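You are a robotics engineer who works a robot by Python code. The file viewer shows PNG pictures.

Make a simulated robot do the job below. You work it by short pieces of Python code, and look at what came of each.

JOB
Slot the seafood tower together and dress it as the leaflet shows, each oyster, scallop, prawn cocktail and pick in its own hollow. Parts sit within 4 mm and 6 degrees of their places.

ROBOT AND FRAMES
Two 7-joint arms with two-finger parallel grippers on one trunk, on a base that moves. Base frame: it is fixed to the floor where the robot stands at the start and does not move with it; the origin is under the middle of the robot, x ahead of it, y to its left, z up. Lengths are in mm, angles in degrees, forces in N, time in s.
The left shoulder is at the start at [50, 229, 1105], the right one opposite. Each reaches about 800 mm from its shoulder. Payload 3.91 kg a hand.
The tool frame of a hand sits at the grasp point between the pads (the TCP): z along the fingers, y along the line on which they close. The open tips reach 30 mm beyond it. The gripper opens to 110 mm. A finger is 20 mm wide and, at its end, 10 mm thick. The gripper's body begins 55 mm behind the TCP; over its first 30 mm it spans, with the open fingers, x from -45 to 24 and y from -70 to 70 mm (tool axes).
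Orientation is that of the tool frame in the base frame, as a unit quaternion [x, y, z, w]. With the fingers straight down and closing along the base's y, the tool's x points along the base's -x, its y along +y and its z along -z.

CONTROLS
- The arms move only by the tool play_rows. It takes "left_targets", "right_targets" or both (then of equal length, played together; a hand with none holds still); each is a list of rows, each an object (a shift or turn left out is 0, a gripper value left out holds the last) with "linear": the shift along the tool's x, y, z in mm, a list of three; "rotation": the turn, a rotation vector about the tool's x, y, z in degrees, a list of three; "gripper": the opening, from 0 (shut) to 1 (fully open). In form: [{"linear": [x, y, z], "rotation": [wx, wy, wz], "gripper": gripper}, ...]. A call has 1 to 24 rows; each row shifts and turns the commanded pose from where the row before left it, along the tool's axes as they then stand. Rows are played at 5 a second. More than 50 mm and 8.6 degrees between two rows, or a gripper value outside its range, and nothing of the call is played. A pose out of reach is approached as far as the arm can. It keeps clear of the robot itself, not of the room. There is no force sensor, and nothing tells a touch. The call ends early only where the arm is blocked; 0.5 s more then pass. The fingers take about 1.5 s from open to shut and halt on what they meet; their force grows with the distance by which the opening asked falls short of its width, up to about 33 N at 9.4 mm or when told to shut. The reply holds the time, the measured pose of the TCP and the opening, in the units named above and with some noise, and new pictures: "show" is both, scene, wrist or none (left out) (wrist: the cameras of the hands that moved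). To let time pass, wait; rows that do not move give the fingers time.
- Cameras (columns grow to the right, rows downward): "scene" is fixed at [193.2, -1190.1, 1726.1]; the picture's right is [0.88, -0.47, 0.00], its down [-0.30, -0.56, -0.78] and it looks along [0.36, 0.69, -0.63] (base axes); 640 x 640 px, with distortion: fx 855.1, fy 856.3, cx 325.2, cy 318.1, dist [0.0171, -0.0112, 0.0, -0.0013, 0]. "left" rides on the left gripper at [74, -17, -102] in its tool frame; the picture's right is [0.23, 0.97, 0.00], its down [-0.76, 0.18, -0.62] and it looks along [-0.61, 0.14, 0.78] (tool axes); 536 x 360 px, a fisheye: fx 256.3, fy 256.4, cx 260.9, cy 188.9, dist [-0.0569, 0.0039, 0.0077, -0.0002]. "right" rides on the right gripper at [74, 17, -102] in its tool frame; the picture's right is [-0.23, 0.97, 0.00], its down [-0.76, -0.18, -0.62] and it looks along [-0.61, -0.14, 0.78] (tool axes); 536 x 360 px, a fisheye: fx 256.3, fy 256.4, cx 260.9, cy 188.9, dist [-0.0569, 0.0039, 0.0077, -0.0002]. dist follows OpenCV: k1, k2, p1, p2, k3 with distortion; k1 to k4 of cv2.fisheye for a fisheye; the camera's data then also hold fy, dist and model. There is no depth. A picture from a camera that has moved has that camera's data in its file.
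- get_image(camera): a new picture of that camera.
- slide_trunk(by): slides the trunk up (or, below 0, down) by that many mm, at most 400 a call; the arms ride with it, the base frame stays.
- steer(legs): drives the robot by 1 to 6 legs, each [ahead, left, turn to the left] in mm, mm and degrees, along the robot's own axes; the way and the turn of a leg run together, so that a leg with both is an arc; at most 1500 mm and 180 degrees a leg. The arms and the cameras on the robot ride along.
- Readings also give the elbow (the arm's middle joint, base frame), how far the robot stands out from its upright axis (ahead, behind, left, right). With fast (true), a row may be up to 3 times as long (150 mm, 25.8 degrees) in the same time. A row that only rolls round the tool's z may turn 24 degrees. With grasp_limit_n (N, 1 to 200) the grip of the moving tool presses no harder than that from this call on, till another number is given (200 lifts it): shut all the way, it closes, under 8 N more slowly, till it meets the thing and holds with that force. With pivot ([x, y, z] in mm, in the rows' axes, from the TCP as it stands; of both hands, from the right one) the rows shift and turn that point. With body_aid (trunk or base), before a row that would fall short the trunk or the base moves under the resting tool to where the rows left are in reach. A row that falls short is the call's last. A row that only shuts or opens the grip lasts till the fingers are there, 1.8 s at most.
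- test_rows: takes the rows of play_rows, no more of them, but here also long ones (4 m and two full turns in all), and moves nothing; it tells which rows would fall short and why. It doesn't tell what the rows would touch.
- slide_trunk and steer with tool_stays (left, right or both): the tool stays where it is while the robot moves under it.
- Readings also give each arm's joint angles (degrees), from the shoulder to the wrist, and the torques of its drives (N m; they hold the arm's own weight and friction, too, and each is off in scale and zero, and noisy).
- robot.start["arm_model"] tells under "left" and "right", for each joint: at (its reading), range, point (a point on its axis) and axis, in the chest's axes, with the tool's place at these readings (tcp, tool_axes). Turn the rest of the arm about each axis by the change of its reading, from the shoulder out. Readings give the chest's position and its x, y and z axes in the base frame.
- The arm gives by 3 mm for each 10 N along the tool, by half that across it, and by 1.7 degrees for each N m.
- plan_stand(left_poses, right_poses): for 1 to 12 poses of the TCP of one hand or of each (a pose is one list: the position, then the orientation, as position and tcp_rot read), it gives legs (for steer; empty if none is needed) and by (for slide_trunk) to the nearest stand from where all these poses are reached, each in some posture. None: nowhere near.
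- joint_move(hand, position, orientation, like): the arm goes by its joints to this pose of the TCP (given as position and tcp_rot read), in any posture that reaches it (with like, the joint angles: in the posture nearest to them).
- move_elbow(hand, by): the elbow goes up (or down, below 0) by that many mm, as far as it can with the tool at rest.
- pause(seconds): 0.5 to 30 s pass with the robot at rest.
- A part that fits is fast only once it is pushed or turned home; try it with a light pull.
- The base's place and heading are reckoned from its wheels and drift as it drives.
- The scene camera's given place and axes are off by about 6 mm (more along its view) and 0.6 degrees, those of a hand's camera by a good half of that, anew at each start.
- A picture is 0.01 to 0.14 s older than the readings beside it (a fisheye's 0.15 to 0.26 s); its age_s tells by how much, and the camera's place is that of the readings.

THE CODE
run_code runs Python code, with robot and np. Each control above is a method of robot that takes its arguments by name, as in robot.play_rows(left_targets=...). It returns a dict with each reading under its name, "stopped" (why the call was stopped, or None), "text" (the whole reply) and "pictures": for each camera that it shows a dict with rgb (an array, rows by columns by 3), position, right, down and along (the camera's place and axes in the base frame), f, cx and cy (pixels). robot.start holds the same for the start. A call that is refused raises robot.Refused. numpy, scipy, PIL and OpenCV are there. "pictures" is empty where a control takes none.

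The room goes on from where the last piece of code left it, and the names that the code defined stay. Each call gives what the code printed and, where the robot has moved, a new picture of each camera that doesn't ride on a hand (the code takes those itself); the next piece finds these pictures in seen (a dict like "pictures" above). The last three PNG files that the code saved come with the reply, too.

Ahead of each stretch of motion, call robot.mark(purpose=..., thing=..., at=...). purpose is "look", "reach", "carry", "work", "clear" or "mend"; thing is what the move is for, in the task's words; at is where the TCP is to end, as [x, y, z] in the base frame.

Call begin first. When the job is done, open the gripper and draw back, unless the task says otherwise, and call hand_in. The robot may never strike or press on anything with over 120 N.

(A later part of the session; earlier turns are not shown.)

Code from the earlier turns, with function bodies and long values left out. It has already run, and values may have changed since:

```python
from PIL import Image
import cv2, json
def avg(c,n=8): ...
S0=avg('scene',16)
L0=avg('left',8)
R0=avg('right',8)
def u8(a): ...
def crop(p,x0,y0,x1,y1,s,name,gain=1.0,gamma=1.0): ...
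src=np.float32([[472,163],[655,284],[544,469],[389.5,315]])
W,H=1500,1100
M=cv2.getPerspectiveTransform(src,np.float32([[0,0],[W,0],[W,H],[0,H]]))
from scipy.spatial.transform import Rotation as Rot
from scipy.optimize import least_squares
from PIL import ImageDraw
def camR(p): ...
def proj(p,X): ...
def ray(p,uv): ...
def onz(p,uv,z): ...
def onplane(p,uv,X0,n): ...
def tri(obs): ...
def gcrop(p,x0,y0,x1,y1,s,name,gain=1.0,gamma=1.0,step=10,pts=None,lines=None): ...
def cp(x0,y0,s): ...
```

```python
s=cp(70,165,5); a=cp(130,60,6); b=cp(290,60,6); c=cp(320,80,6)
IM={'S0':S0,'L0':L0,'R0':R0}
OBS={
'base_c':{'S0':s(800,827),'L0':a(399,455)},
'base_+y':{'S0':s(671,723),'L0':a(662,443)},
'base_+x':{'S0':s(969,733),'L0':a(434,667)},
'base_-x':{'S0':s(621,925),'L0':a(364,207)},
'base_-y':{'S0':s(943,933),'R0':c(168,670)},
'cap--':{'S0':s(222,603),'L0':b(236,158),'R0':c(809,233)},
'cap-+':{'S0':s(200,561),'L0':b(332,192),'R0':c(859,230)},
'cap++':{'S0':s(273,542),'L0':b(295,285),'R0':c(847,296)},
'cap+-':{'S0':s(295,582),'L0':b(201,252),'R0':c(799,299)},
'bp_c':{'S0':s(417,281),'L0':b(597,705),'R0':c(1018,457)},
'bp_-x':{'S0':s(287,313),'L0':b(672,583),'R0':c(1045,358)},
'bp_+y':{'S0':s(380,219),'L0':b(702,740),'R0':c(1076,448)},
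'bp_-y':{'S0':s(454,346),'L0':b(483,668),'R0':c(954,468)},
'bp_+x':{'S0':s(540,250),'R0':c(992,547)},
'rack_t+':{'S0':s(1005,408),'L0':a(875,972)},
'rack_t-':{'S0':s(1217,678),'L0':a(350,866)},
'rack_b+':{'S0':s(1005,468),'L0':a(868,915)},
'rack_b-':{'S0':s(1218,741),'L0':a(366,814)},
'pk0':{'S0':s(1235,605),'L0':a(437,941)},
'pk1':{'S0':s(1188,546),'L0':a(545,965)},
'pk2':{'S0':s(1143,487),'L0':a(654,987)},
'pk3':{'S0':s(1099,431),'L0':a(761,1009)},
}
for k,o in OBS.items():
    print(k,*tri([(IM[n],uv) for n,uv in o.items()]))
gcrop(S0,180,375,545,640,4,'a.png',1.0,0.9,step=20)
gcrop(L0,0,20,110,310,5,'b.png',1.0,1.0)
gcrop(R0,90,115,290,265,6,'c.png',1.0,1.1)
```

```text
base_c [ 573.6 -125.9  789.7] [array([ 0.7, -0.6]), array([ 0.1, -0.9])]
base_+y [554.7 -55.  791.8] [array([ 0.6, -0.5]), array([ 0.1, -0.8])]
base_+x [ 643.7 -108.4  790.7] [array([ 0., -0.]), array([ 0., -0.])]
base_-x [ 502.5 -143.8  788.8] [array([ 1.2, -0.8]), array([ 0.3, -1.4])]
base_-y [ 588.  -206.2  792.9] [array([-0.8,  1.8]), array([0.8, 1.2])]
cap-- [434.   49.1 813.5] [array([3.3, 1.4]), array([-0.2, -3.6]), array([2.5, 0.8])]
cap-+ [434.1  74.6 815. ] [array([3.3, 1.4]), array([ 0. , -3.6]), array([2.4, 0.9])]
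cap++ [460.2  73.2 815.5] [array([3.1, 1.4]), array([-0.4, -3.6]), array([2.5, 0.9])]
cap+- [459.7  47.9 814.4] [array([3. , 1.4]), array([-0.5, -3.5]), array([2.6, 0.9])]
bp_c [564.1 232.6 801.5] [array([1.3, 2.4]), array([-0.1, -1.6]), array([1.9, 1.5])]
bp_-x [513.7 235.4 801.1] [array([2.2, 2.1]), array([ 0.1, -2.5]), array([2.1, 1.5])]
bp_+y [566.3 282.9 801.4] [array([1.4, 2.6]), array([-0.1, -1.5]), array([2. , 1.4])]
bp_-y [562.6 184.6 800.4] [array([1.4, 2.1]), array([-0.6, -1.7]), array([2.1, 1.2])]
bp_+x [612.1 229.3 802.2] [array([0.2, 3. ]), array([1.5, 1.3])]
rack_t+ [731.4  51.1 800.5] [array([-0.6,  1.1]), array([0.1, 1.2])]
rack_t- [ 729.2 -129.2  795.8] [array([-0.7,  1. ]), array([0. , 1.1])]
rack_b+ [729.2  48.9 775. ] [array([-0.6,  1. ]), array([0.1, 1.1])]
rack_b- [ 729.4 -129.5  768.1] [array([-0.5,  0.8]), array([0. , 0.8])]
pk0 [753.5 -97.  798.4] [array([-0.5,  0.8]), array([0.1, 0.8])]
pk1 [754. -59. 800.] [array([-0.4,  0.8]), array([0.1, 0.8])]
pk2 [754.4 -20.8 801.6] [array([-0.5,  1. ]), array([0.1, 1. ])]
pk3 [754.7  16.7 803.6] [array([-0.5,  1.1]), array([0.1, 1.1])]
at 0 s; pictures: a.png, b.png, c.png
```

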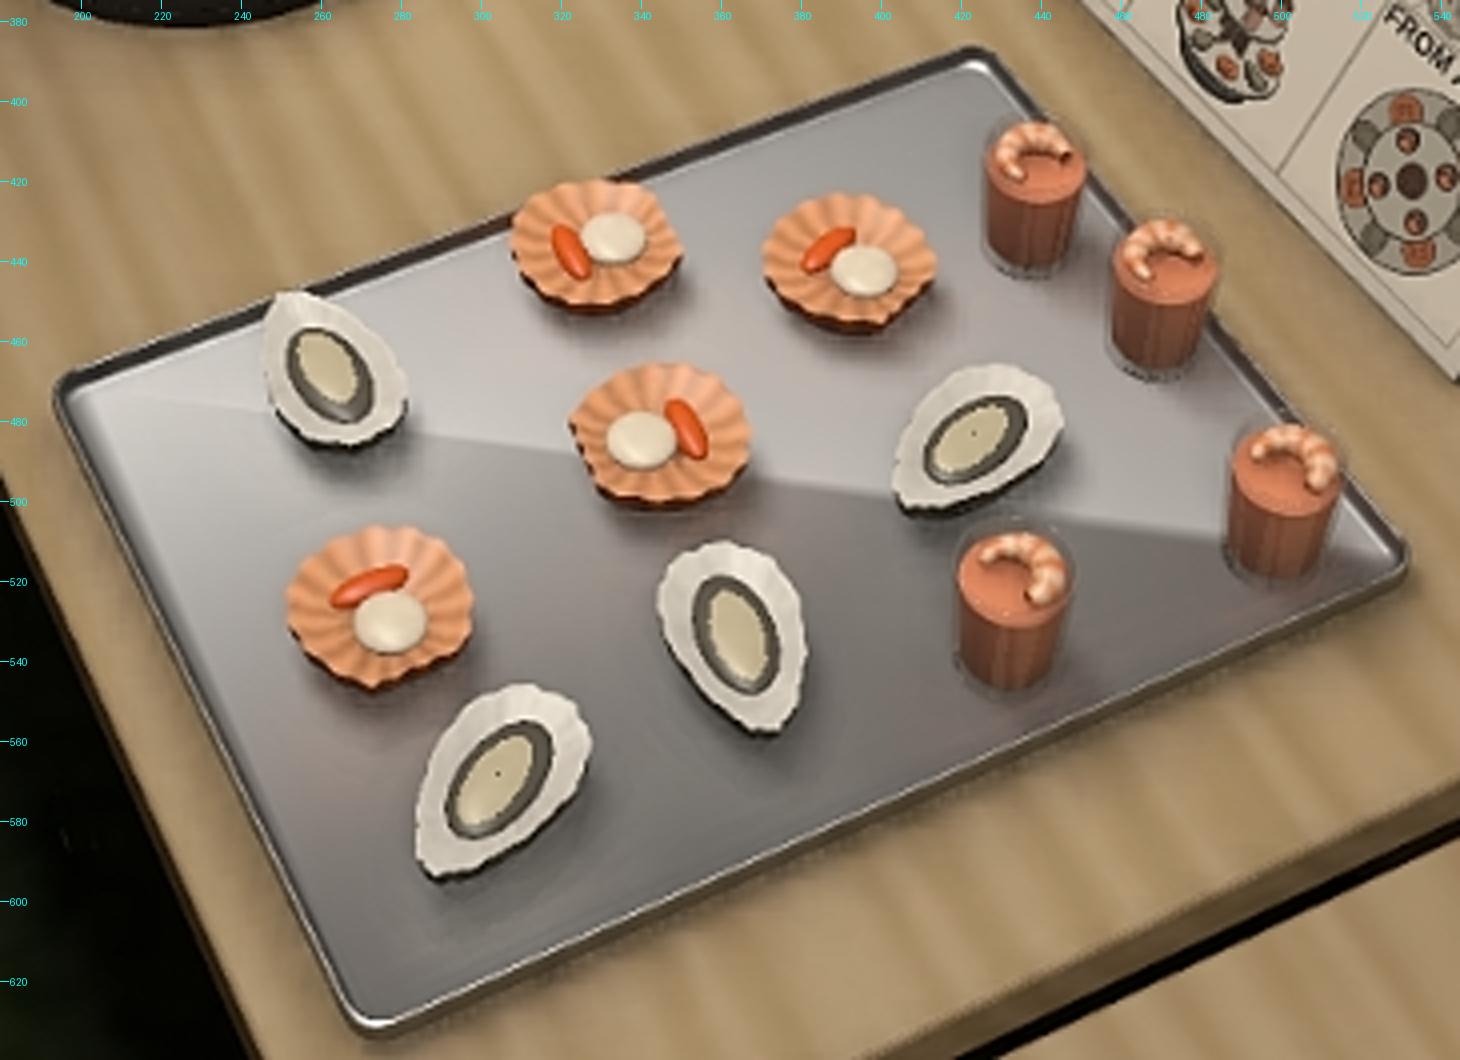

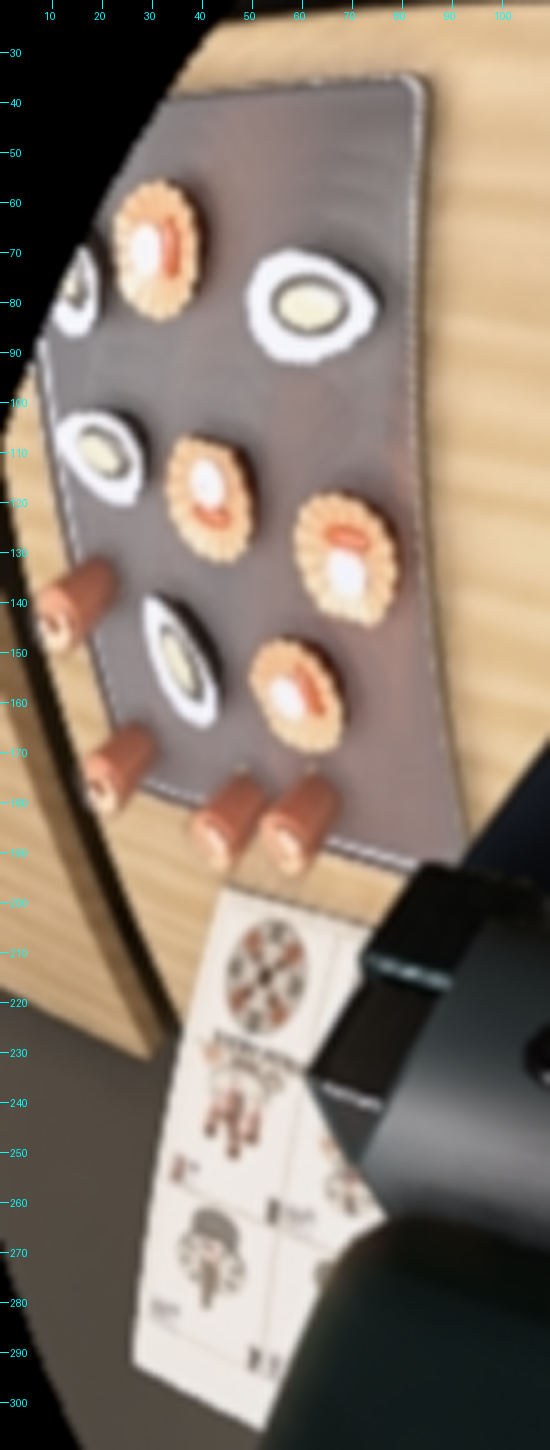

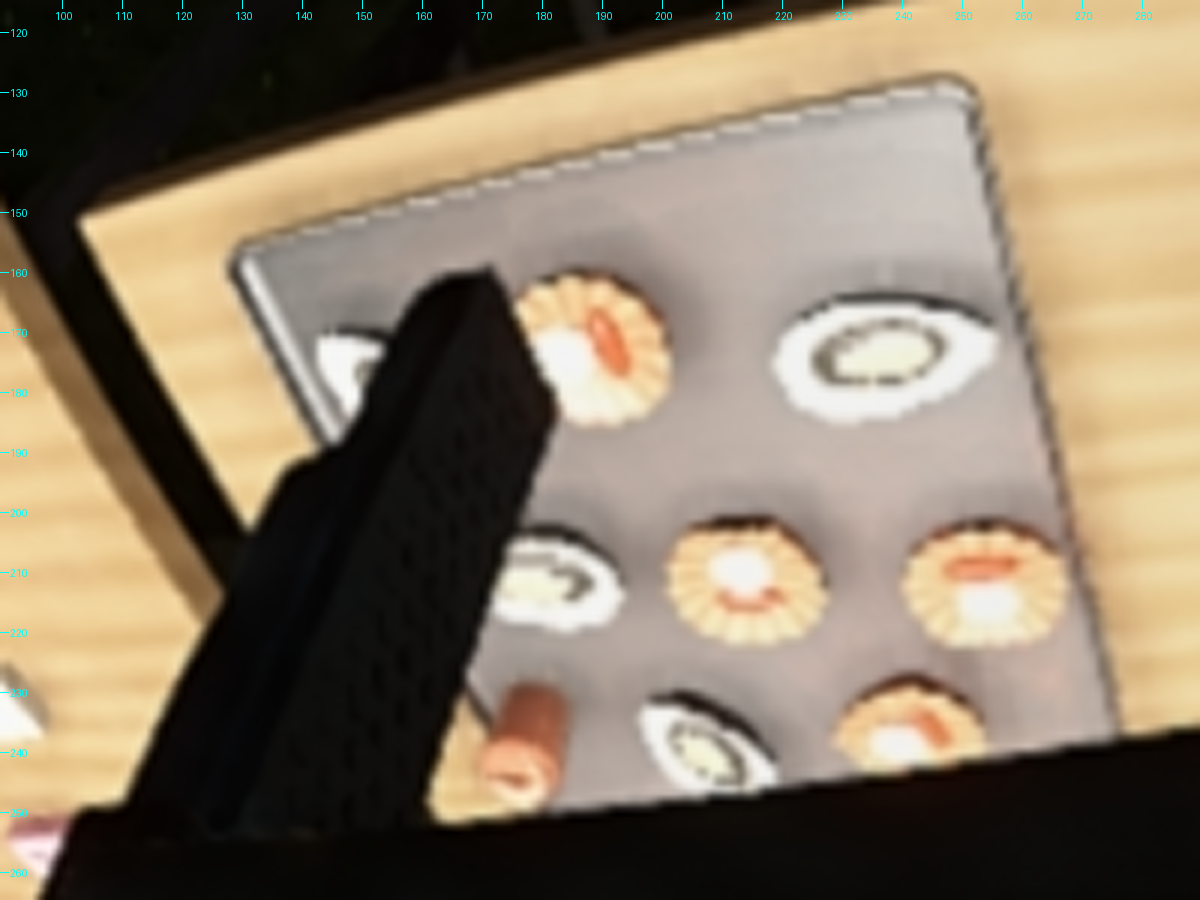

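```python
np.set_printoptions(precision=3,suppress=True,linewidth=160)
for cam in ['left','right']:
    A=[]
    for i in range(6):
        r=robot.get_image(camera=cam); p=r['pictures'][cam]
        A.append(np.r_[p['position'],p['right'],p['down'],p['along']])
    print(np.array(A))
print(r['taken'])
np.set_printoptions(precision=1,suppress=True,linewidth=160)
gcrop(S0,30,130,160,360,6,'a.png',1.6,0.6)
gcrop(L0,80,100,450,280,4,'b.png',1.5,0.5,step=20)
gcrop(R0,80,100,450,280,4,'c.png',1.5,0.5,step=20)
```

```text
[[ 372.1    -63.    1161.6     -0.227    0.974   -0.001    0.761    0.178    0.623    0.607    0.141   -0.782]
 [ 372.1    -63.    1161.6     -0.227    0.974   -0.001    0.761    0.178    0.623    0.607    0.141   -0.782]
 [ 372.1    -63.    1161.6     -0.227    0.974   -0.001    0.761    0.178    0.623    0.607    0.141   -0.782]
 [ 372.1    -63.    1161.6     -0.227    0.974   -0.001    0.761    0.178    0.623    0.607    0.141   -0.782]
 [ 372.1    -63.    1161.6     -0.227    0.974   -0.001    0.761    0.178    0.623    0.607    0.141   -0.782]
 [ 372.1    -63.    1161.6     -0.227    0.974   -0.001    0.761    0.178    0.623    0.607    0.141   -0.782]]
[[ 220.3   -313.6   1199.9      0.229    0.974    0.001    0.762   -0.179    0.622    0.606   -0.141   -0.783]
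 [ 220.3   -313.6   1199.9      0.229    0.974    0.001    0.762   -0.179    0.622    0.606   -0.141   -0.783]
 [ 220.3   -313.6   1199.9      0.229    0.974    0.001    0.762   -0.179    0.622    0.606   -0.141   -0.783]
 [ 220.3   -313.6   1199.9      0.229    0.974    0.001    0.762   -0.179    0.622    0.606   -0.141   -0.783]
 [ 220.3   -313.6   1199.9      0.229    0.974    0.001    0.762   -0.179    0.622    0.606   -0.141   -0.783]
 [ 220.3   -313.6   1199.9      0.229    0.974    0.001    0.762   -0.179    0.622    0.606   -0.141   -0.783]]
at 0 s; pictures: a.png, b.png, c.png
```

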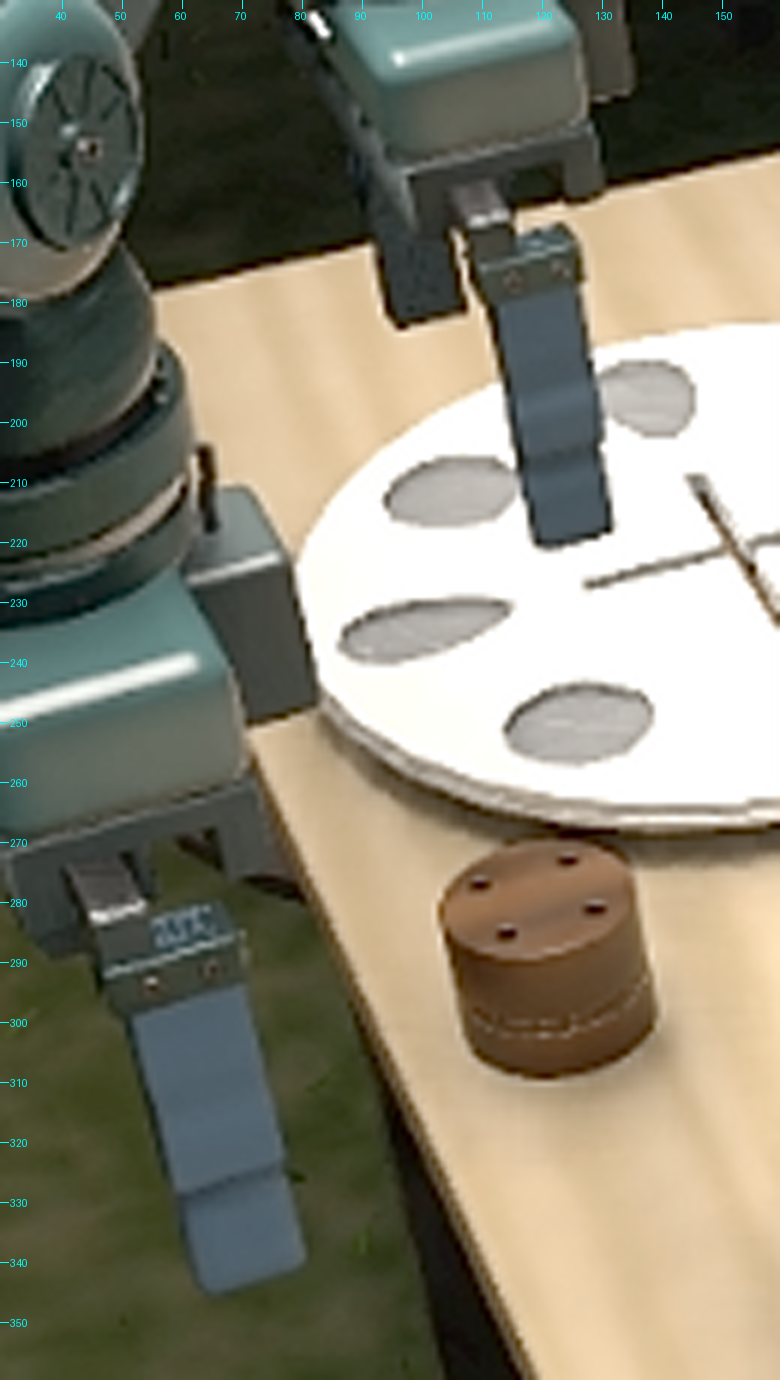

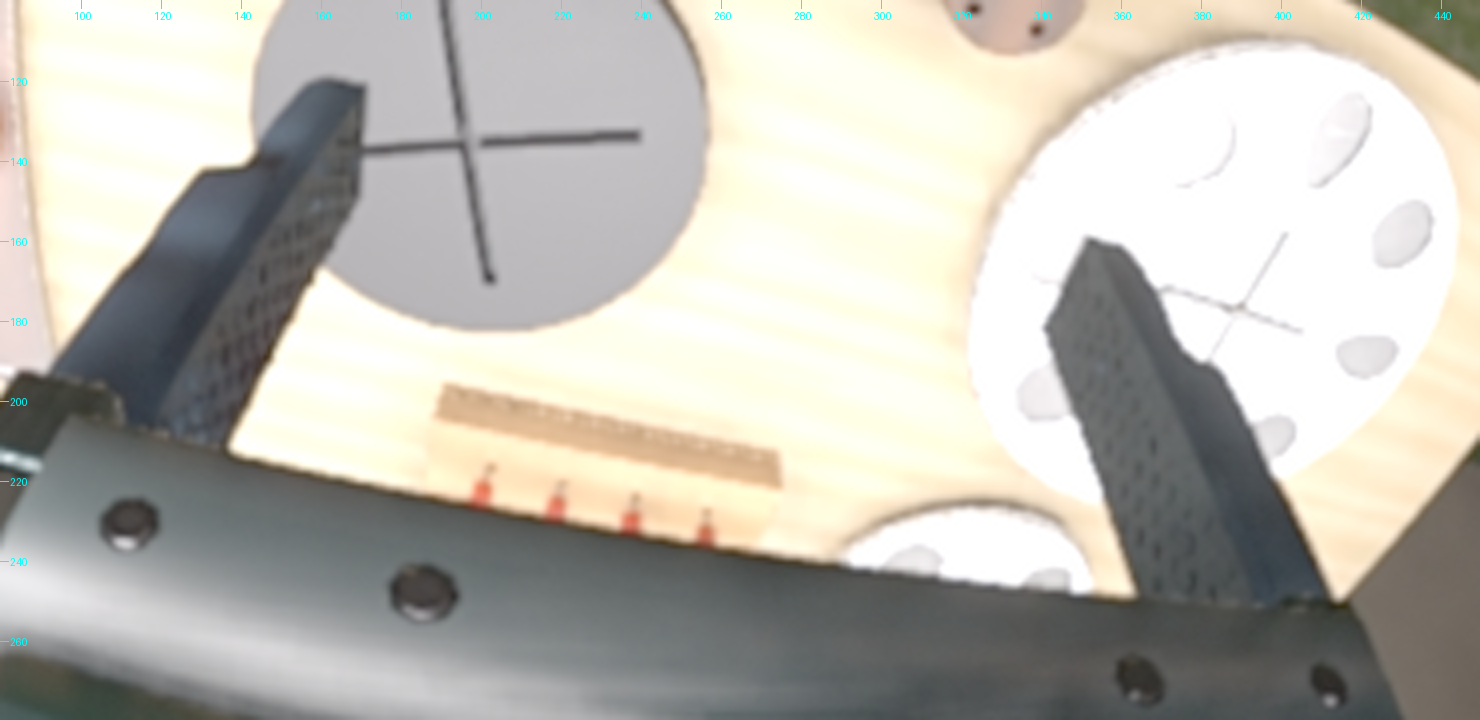

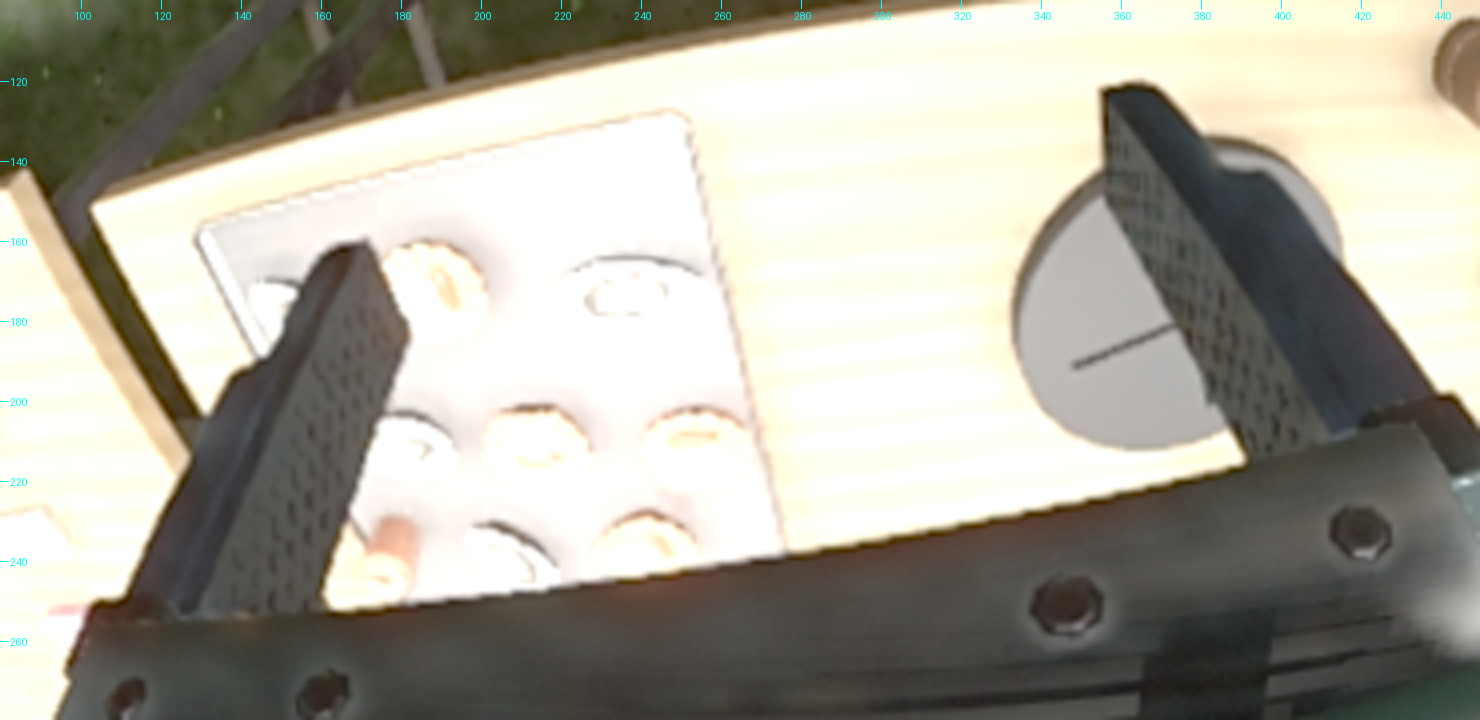

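```python
def pose(r,h): return np.array(r[h+'_position'],float), Rot.from_quat(r[h+'_tcp_rot']).as_matrix()
st=robot.start
for h,I in (('left',L0),('right',R0)):
    p,R=pose(st,h)
    print(h,'cam in tool',R.T@(I['position']-p)); print(np.round(R.T@camR(I),4).tolist())
    for y in (-55,55):
        for x in (10,-10):
            X=p+R@np.array([x,y,30]); print((x,y),proj(I,X)[0],'scene',proj(S0,X)[0], proj(S0,p+R@np.array([x,np.sign(y)*65,30]))[0])
gcrop(L0,145,110,185,160,20,'a.png',1.5,0.6,step=5)
gcrop(L0,330,150,380,200,20,'b.png',1.5,0.6,step=5)
```

```text
left cam in tool [  73.9  -15.6 -101.4]
[[0.2274, -0.7613, -0.6072], [0.9738, 0.1784, 0.141], [0.0009, -0.6234, 0.7819]]
(10, -55) [169.4 119. ] scene [127. 224.] [129.1 227.3]
(-10, -55) [167.9 148.2] scene [140.  220.6] [142.2 223.8]
(10, 55) [348.  155.7] scene [105.3 190.1] [103.4 187.2]
(-10, 55) [336.2 180.7] scene [117.7 187.1] [115.8 184.2]
right cam in tool [ 73.6  16.7 -99.3]
[[-0.2285, -0.7608, -0.6075], [0.9735, -0.1806, -0.14], [-0.0032, -0.6234, 0.7819]]
(10, -55) [170.8 157.7] scene [ 70.5 345.7] [ 72.8 350.8]
(-10, -55) [182.9 182.7] scene [ 87.5 340.5] [ 89.9 345.5]
(10, 55) [351.3 120.1] scene [ 47.2 294.8] [ 45.2 290.6]
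(-10, 55) [352.9 149.6] scene [ 63.2 290.3] [ 61.1 286.1]
at 0 s; pictures: a.png, b.png
```

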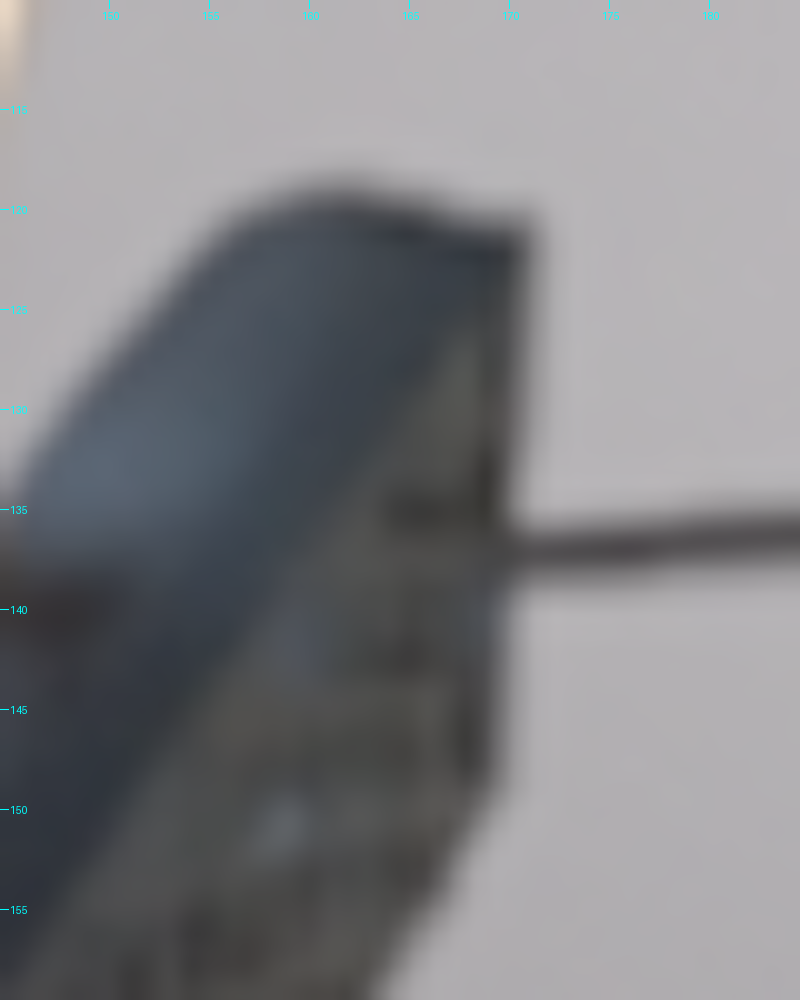

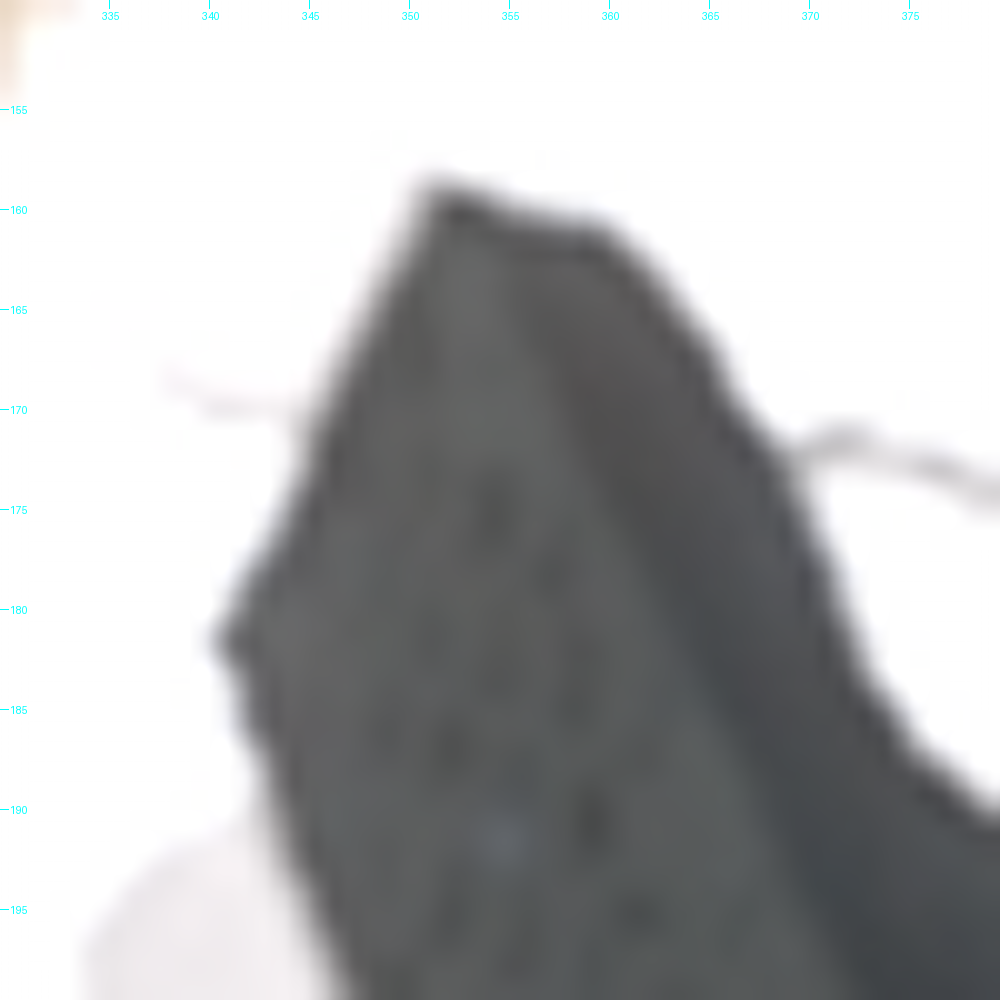

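```python
st=robot.start
s2=cp(180,375,4); b2=cp(0,20,5); c2=cp(90,115,6); s3=cp(30,130,6)
OBS.update({
'oyA':{'S0':s2(328,373),'L0':b2(310,305),'R0':c2(884,352)},
'sc1':{'S0':s2(613,238),'L0':b2(346,575),'R0':c2(987,603)},
'sc2':{'S0':s2(864,270),'L0':b2(285,695),'R0':c2(897,743)},
'sc3':{'S0':s2(641,439),'L0':b2(206,483),'R0':c2(741,571)},
'sc4':{'S0':s2(390,622),'L0':b2(146,250)},
'oyB':{'S0':s2(737,633),'L0':b2(103,452)},
'oyC':{'S0':s2(975,436),'L0':b2(178,663),'R0':c2(708,754)},
})
# image meta: which camera, tool pose
L0['cam']='left';R0['cam']='right';S0['cam']='scene'
L0['tool']=pose(st,'left');R0['tool']=pose(st,'right')
MOUNT0={}
for h,I in (('left',L0),('right',R0)):
    p,R=I['tool']; MOUNT0[h]=(R.T@(I['position']-p),R.T@camR(I))
SC0=(S0['position'].copy(),camR(S0))
CAL={'scene':np.zeros(6),'left':np.zeros(6),'right':np.zeros(6)}
def fix(I,cal=None,dp=None):
    cal=CAL if cal is None else cal
    J=dict(I); c=cal[I['cam']]
    if I['cam']=='scene':
        pos=SC0[0]+c[:3]; R=SC0[1]@Rot.from_rotvec(np.radians(c[3:])).as_matrix()
    else:
        p,Rt=I['tool']
        if dp is not None:
            p=p+dp[:3]; Rt=Rot.from_rotvec(np.radians(dp[3:])).as_matrix()@Rt
        m=MOUNT0[I['cam']]
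        pos=p+Rt@(m[0]+c[:3]); R=Rt@m[1]@Rot.from_rotvec(np.radians(c[3:])).as_matrix()
    J['position']=pos;J['right']=R[:,0];J['down']=R[:,1];J['along']=R[:,2]
    return J
def tp(I,x): return I['tool'][0]+I['tool'][1]@np.array(x,float)
# known points (image, world, uv, sigma px)
KN=[]
for x,uv in (((9.5,-55,30),(171.3,120.5)),((-9.5,-55,30),(169.5,149)),((9.5,55,30),(351,158.2)),((-9.5,55,30),(340,181.5))): KN.append(('L0',tp(L0,x),np.array(uv),1.0))
for x,uv in (((9.5,55,30),(354.2,121.3)),((-9.5,55,30),(355.8,149.5)),((9.5,-55,30),(171.7,158.7)),((-9.5,-55,30),(182.5,182))): KN.append(('R0',tp(R0,x),np.array(uv),1.0))
KN+= [('S0',tp(L0,(0,55,30)),(s3(393,328)+s3(468,313))/2,1.0),('S0',tp(L0,(0,-63,30)),(s3(537,551)+s3(613,534))/2,1.0),('S0',tp(R0,(0,-63,30)),(s3(207,1295)+s3(308,1263))/2,1.0)]
LEVEL=[['base_c','base_+y','base_+x','base_-x','base_-y'],['cap--','cap-+','cap++','cap+-'],['bp_c','bp_-x','bp_+y','bp_-y','bp_+x'],['rack_t+','rack_t-','pk0','pk1','pk2','pk3'],['rack_b+','rack_b-'],['sc1','sc2','sc3','sc4'],['oyA','oyB','oyC']]
SIG={'sc':0.8,'oy':0.8,'ra':0.6}
def BA(verbose=True):
    global PT,DP
    names=list(OBS); hims=[n for n in IM if IM[n]['cam']!='scene' and (any(n in o for o in OBS.values()))]
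    X0=[tri([(fix(IM[n]),uv) for n,uv in OBS[k].items()])[0] for k in names]
    x0=np.r_[CAL['scene'],CAL['left'],CAL['right'],np.zeros(6*len(hims)),np.ravel(X0)]
    def unpack(x):
        cal={'scene':x[:6],'left':x[6:12],'right':x[12:18]}
        dp={n:x[18+6*i:24+6*i] for i,n in enumerate(hims)}
        return cal,dp,dict(zip(names,x[18+6*len(hims):].reshape(-1,3)))
    byim={}
    for k in names:
        for n,uv in OBS[k].items(): byim.setdefault(n,[]).append((k,uv))
    def res(x,det=False):
        cal,dp,pt=unpack(x); r=[];D={}
        for n,l in byim.items():
            F=fix(IM[n],cal,dp.get(n))
            e=proj(F,[pt[k] for k,_ in l])-np.array([uv for _,uv in l])
            r.append((e/np.array([SIG.get(k[:2],0.4) for k,_ in l])[:,None]).ravel()); D[n]=(l,e)
        for n,X,uv,sg in KN:
            e=proj(fix(IM[n],cal),X)[0]-uv; r.append(e/sg)
            if det: print('known',n,e)
        for g in LEVEL:
            z=np.array([pt[k][2] for k in g]); r.append((z-z.mean())/0.3)
        r+=[x[:3]/5,x[3:6]/0.45,x[6:9]/2.5,x[9:12]/0.3,x[12:15]/2.5,x[15:18]/0.3]
        for n in hims: r+=[dp[n][:3]/0.4,dp[n][3:]/0.08]
        if det:
            for n,(l,e) in D.items(): print(n,'rms',np.sqrt((e**2).mean()).round(2),[(k,ee.round(1).tolist()) for (k,_),ee in zip(l,e) if np.abs(ee).max()>0.9])
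        return np.concatenate(r)
    so=least_squares(res,x0,loss='soft_l1',f_scale=2)
    cal,DP,PT=unpack(so.x); CAL.update(cal)
    if verbose:
        res(so.x,True)
        sd=np.sqrt(np.diag(np.linalg.inv(so.jac.T@so.jac)))
        for i,k in enumerate(cal): print(k,np.round(cal[k],2).tolist(),np.round(sd[6*i:6*i+6],2).tolist())
        _,_,ps=unpack(sd)
        for k in names: print(k,PT[k],ps[k])
BA()
```

```text
known L0 [0.1 0.4]
known L0 [ 0.4 -0.2]
known L0 [-0.2 -0.3]
known L0 [-0.6  0. ]
known R0 [-0.3 -0.6]
known R0 [-0.5 -0.5]
known R0 [-0.3  0. ]
known R0 [0.7 0.7]
known S0 [ 0.4 -0.3]
known S0 [ 0.4 -1. ]
known S0 [-0.4 -0.6]
S0 rms 0.2 []
L0 rms 0.25 []
R0 rms 0.17 []
scene [3.18, -1.38, 1.41, -0.55, 0.38, 0.52] [3.05, 3.39, 3.85, 0.13, 0.14, 0.17]
left [-0.1, -1.65, 1.44, -0.05, -0.04, 0.02] [0.64, 0.64, 0.72, 0.19, 0.18, 0.14]
right [-0.4, -1.0, 1.83, -0.11, -0.01, 0.08] [0.62, 0.56, 0.76, 0.18, 0.14, 0.14]
base_c [ 583.6 -130.4  773.2] [1.4 1.1 1.6]
base_+y [565.7 -56.5 773.1] [1.3 1.2 1.6]
base_+x [ 656.  -112.4  773.2] [1.6 1.2 1.6]
base_-x [ 510.4 -148.7  773.2] [1.2 1.  1.6]
base_-y [ 603.  -204.   773.2] [1.5 1.1 1.6]
cap-- [442.2  54.2 797.2] [1.  1.3 1.9]
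cap-+ [442.9  81.6 797.2] [1.1 1.4 1.9]
cap++ [470.1  80.7 797.2] [1.1 1.5 1.9]
cap+- [469.1  53.6 797.2] [1.1 1.3 1.9]
bp_c [583.9 256.8 772.2] [1.9 3.4 3. ]
bp_-x [530.6 259.6 772.2] [1.7 3.4 3. ]
bp_+y [586.4 309.8 772.1] [2.  3.8 3. ]
bp_-y [581.3 204.9 772.2] [1.9 3.  3. ]
bp_+x [636.4 255.6 772.2] [2.2 3.7 3. ]
rack_t+ [748.7  52.8 780.8] [2.2 2.  1.9]
rack_t- [ 742.2 -134.8  780.8] [2.  1.6 1.9]
rack_b+ [748.5  53.  750.8] [2.2 2.1 2.3]
rack_b- [ 743.  -134.5  750.8] [2.1 1.6 2.3]
pk0 [ 768.5 -100.9  780.8] [1.9 1.4 1.9]
pk1 [770.2 -61.2 780.9] [2.  1.5 1.9]
pk2 [772.2 -21.  780.9] [2.  1.6 1.9]
pk3 [774.1  19.  780.9] [2.  1.7 1.9]
oyA [ 502.  -431.2  770.5] [1.6 1.5 2.1]
sc1 [ 623.5 -424.9  772. ] [1.9 1.6 2. ]
sc2 [ 696.8 -484.2  772. ] [2.2 1.7 2. ]
sc3 [ 585.6 -513.6  772. ] [1.9 1.6 2. ]
sc4 [ 473.6 -540.8  772. ] [1.7 1.8 2. ]
oyB [ 574.  -599.9  770.6] [2.  2.  2.1]
oyC [ 690.1 -568.9  770.6] [2.3 1.9 2.1]
at 0 s; pictures: none, as the robot has not moved
```

```python
def rect(I,O,U,V,ur,vr,s,name=None,gain=1.0,gamma=1.0,step=10,pts=None,lines=None,grid=False):
    F=fix(I) if 'cam' in I else I
    O=np.array(O,float);U=np.array(U,float);V=np.array(V,float)
    us=np.arange(ur[0],ur[1],1/s); vs=np.arange(vr[1],vr[0],-1/s)
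    uu,vv=np.meshgrid(us,vs); X=O+uu[...,None]*U+vv[...,None]*V
    uv=proj(F,X.reshape(-1,3)).reshape(len(vs),len(us),2).astype(np.float32)
    a=cv2.remap(np.asarray(I['rgb'],np.float32),uv[...,0],uv[...,1],cv2.INTER_CUBIC)
    if name is None: return a,us,vs
    a=255*np.clip(a*gain/255,0,1)**gamma
    im=Image.fromarray(u8(a)); d=ImageDraw.Draw(im)
    T=lambda q:((q[0]-ur[0])*s,(vr[1]-q[1])*s)
    for u in range(int(np.ceil(ur[0]/step))*step,int(ur[1]),step):
        X=T((u,0))[0]; d.line([(X,0),(X,8)],fill=(0,255,255)); d.text((X-8,10),str(u),fill=(0,255,255))
    for v in range(int(np.ceil(vr[0]/step))*step,int(vr[1]),step):
        Y=T((0,v))[1]; d.line([(0,Y),(8,Y)],fill=(0,255,255)); d.text((10,Y-5),str(v),fill=(0,255,255))
        if grid:
            for u in range(int(np.ceil(ur[0]/step))*step,int(ur[1]),step):
                X=T((u,0))[0]; d.point([(X,Y),(X+1,Y),(X,Y+1),(X+1,Y+1)],fill=(0,255,255))
    if pts is not None:
        for q in pts:
            X,Y=T(q); d.ellipse([X-2,Y-2,X+2,Y+2],outline=(0,255,0))
    if lines is not None:
        for L in lines: d.line([T(q) for q in L],fill=(0,255,0))
    if name: im.save(name)
    return im
def top(I,z,xr,yr,s,name,**k): return rect(I,(0,0,z),(1,0,0),(0,1,0),xr,yr,s,name,**k)
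top(S0,772.5,(380,1050),(-260,460),2,'a.png',step=20,gamma=0.8)
SF=fix(S0); r_=cp(260,115,6)
for nm,uv in dict(front_near_l=(533,1000),front_near_r=(551,997),front_far=(323,750),back_near_l=(733,940),back_near_r=(751,937),rack_c=(843,953),rack_a=(318,1112),rack_b=(67,787),slot_front=(425,873)).items():
    print(nm,onz(SF,r_(*uv),780.8)[0])
for nm,uv in dict(corner=(378,22)).items(): print(nm,onz(SF,r_(*uv),751)[0])
print(onz(fix(R0),c2(78,216),751),onz(fix(L0),b(1192,541),751))
```

```text
front_near_l [ 825.4 -117.6  780.8]
front_near_r [ 831.  -118.9  780.8]
front_far [831.9  31.2 780.8]
back_near_l [ 894.7 -120.8  780.8]
back_near_r [ 900.4 -122.1  780.8]
rack_c [ 920.9 -142.8  780.8]
rack_a [ 742.4 -134.5  780.8]
rack_b [750.   52.2 780.8]
slot_front [828.2 -44.2 780.8]
corner [1119.4  525.5  751. ]
[[ 371.4 -729.3  751. ]] [[427.6 557.9 751. ]]
at 0 s; pictures: a.png
```

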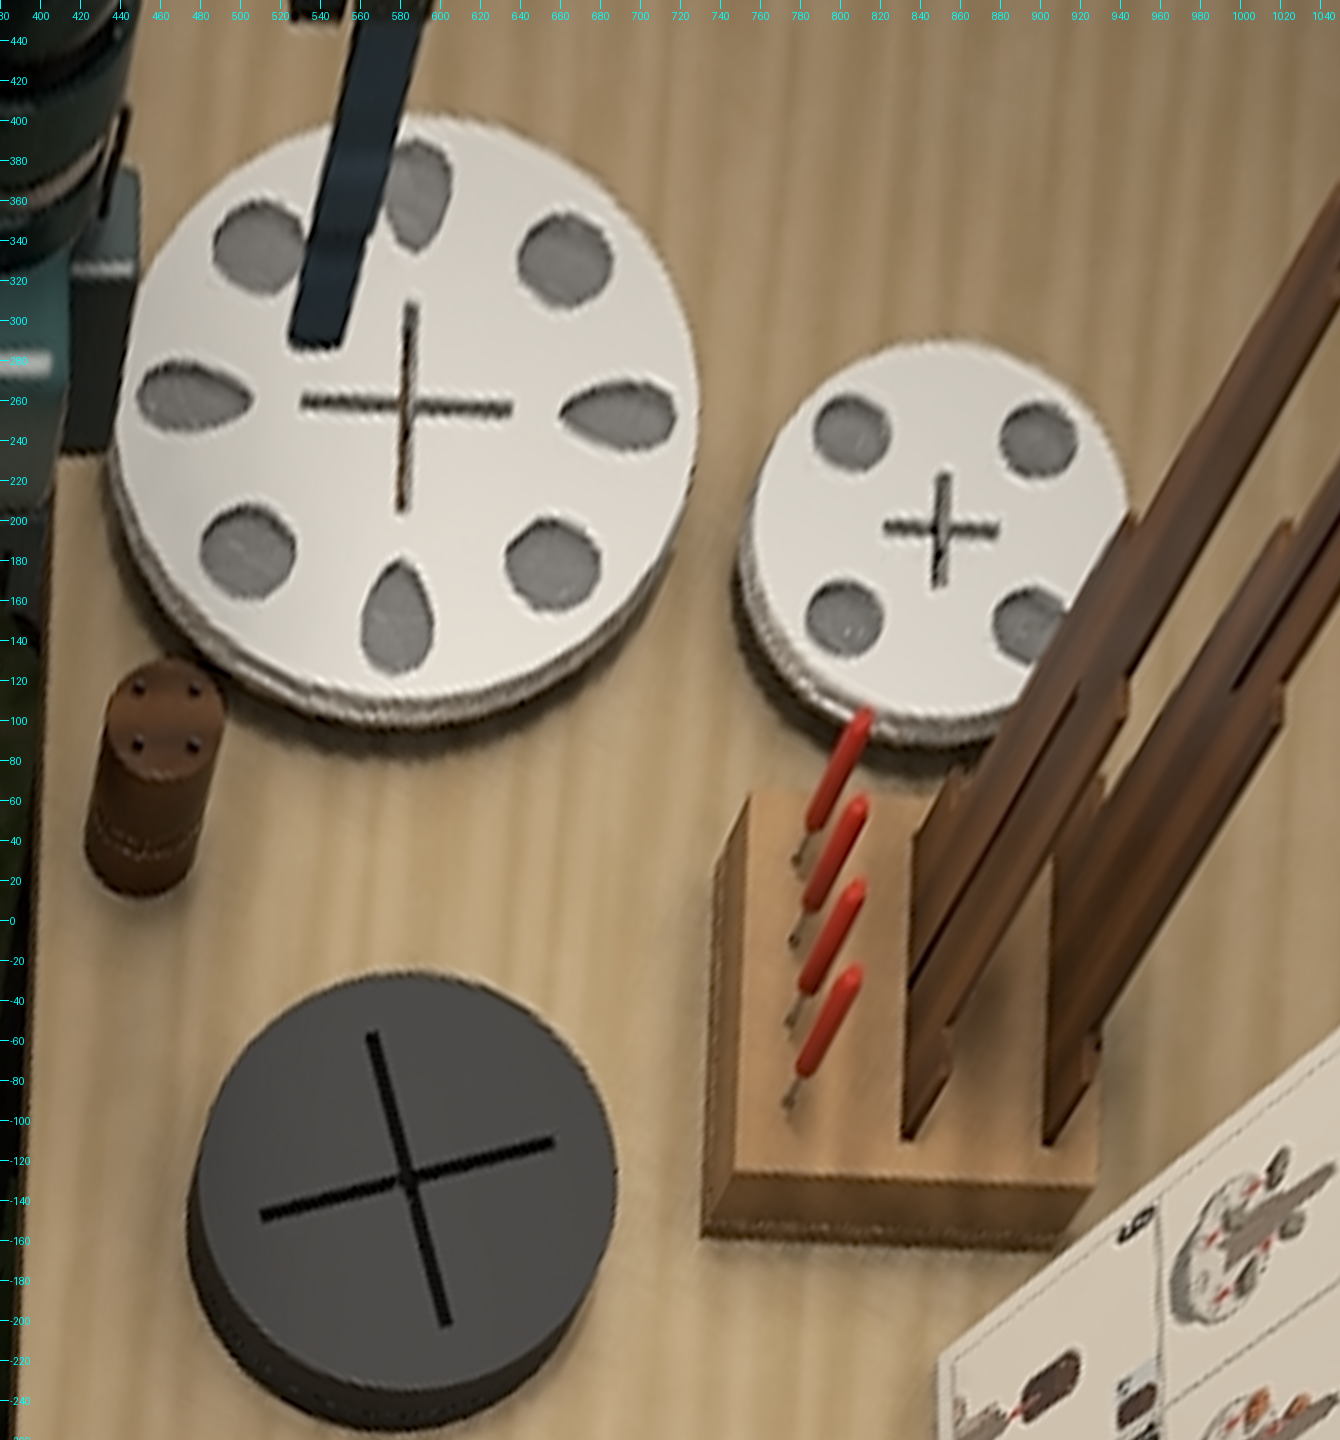

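```python
yr=np.radians(-2.55); Ur=np.array([-np.sin(yr),np.cos(yr),0]); Nr=np.array([np.cos(yr),np.sin(yr),0])
Of=np.array([828.6,-43.3,0]); Ob=Of+70*Nr
print(Ob)
i1=rect(S0,Of,-Ur,(0,0,1),(-100,100),(760,1100),4,'a.png',gain=1.5,gamma=0.7,grid=True)
i2=rect(S0,Ob,-Ur,(0,0,1),(-100,100),(760,1100),4,'b.png',gain=1.5,gamma=0.7,grid=True)
Op=np.array([771.2,-41,0])
i3=rect(S0,Op,-Ur,(0,0,1),(-100,100),(760,860),6,'c.png',gain=1.2,gamma=0.8,grid=True)
```

```text
[898.5 -46.4   0. ]
at 0 s; pictures: a.png, b.png, c.png
```

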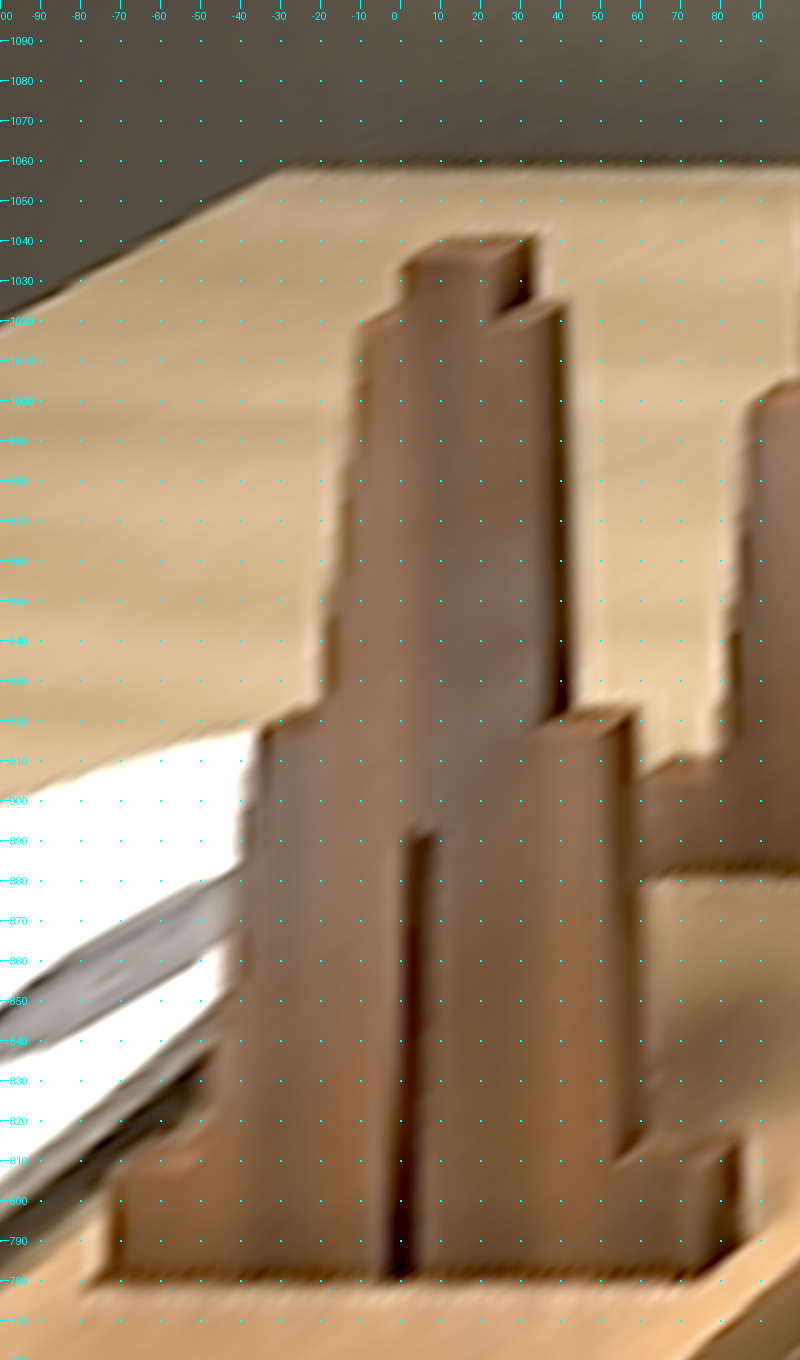

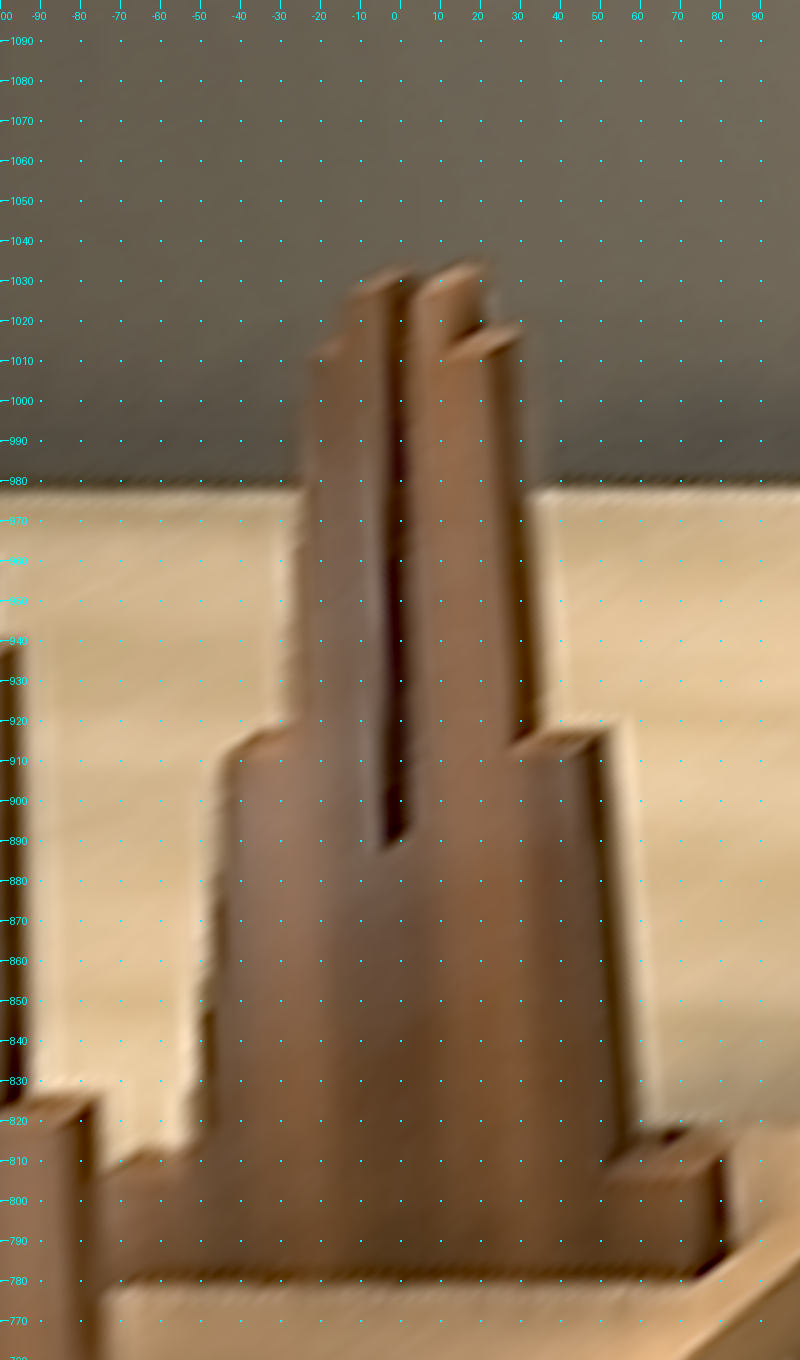

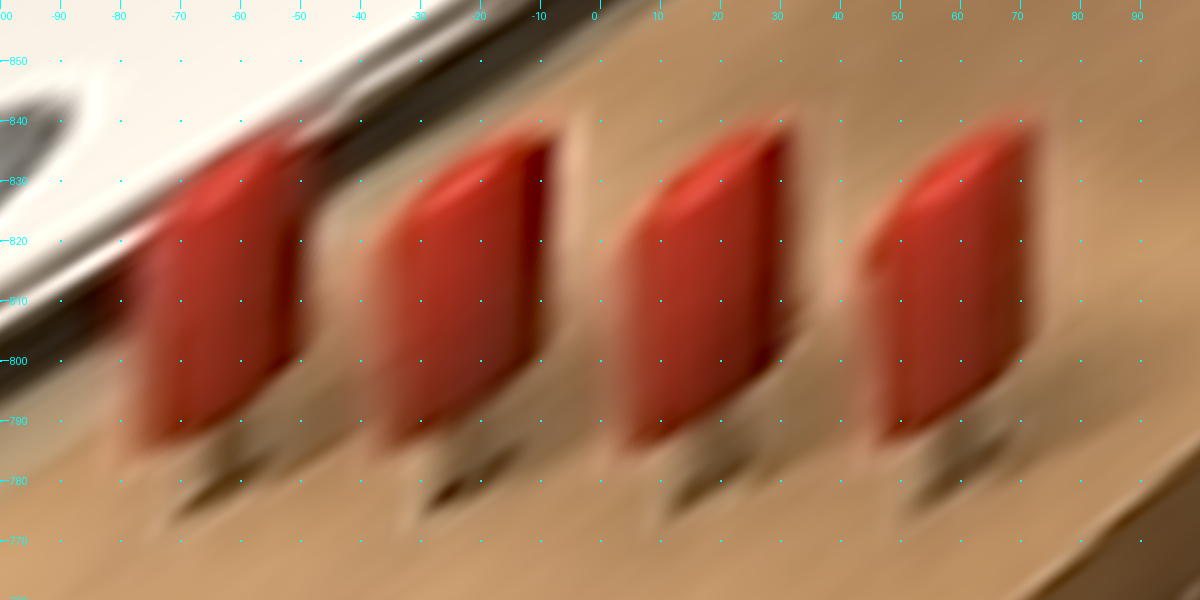

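```python
gcrop(S0,0,100,260,640,2,'a.png',2.5,0.55,step=20)
gcrop(R0,60,0,536,180,3,'b.png',2.5,0.55,step=20)
gcrop(L0,60,0,536,360,3,'c.png',2.5,0.55,step=20)
def qd(yaw,tilt=0,roll=0):
    pass
R_down=np.array([[-1,0,0],[0,1,0],[0,0,-1.]])
def Rz(a): return Rot.from_euler('z',a,degrees=True).as_matrix()
def Ry(a): return Rot.from_euler('y',a,degrees=True).as_matrix()
def Rx(a): return Rot.from_euler('x',a,degrees=True).as_matrix()
def PL(p,R): return list(map(float,p))+Rot.from_matrix(R).as_quat().tolist()
for yaw in (90,-90):
    print(robot.plan_stand(right_poses=[PL((901,-46,1000),Rz(yaw)@R_down)]))
    print(robot.plan_stand(left_poses=[PL((901,-46,1000),Rz(yaw)@R_down)]))
```

```text
{'stopped': None, 'text': 'legs: [[150.0, 0.0, 0.0], [0.0, 0.0, 60.0]]\nby: 0.0', 'legs': [[150.0, 0.0, 0.0], [0.0, 0.0, 60.0]], 'by': 0.0, 'pictures': {}}
{'stopped': None, 'text': 'legs: [[150.0, -75.0, 0.0], [0.0, 0.0, -60.0]]\nby: 0.0', 'legs': [[150.0, -75.0, 0.0], [0.0, 0.0, -60.0]], 'by': 0.0, 'pictures': {}}
{'stopped': None, 'text': 'legs: [[150.0, 0.0, 0.0], [0.0, 0.0, 60.0]]\nby: 0.0', 'legs': [[150.0, 0.0, 0.0], [0.0, 0.0, 60.0]], 'by': 0.0, 'pictures': {}}
{'stopped': None, 'text': 'legs: [[150.0, -75.0, 0.0], [0.0, 0.0, -60.0]]\nby: 0.0', 'legs': [[150.0, -75.0, 0.0], [0.0, 0.0, -60.0]], 'by': 0.0, 'pictures': {}}
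at 0 s; pictures: scene, a.png, b.png, c.png
```

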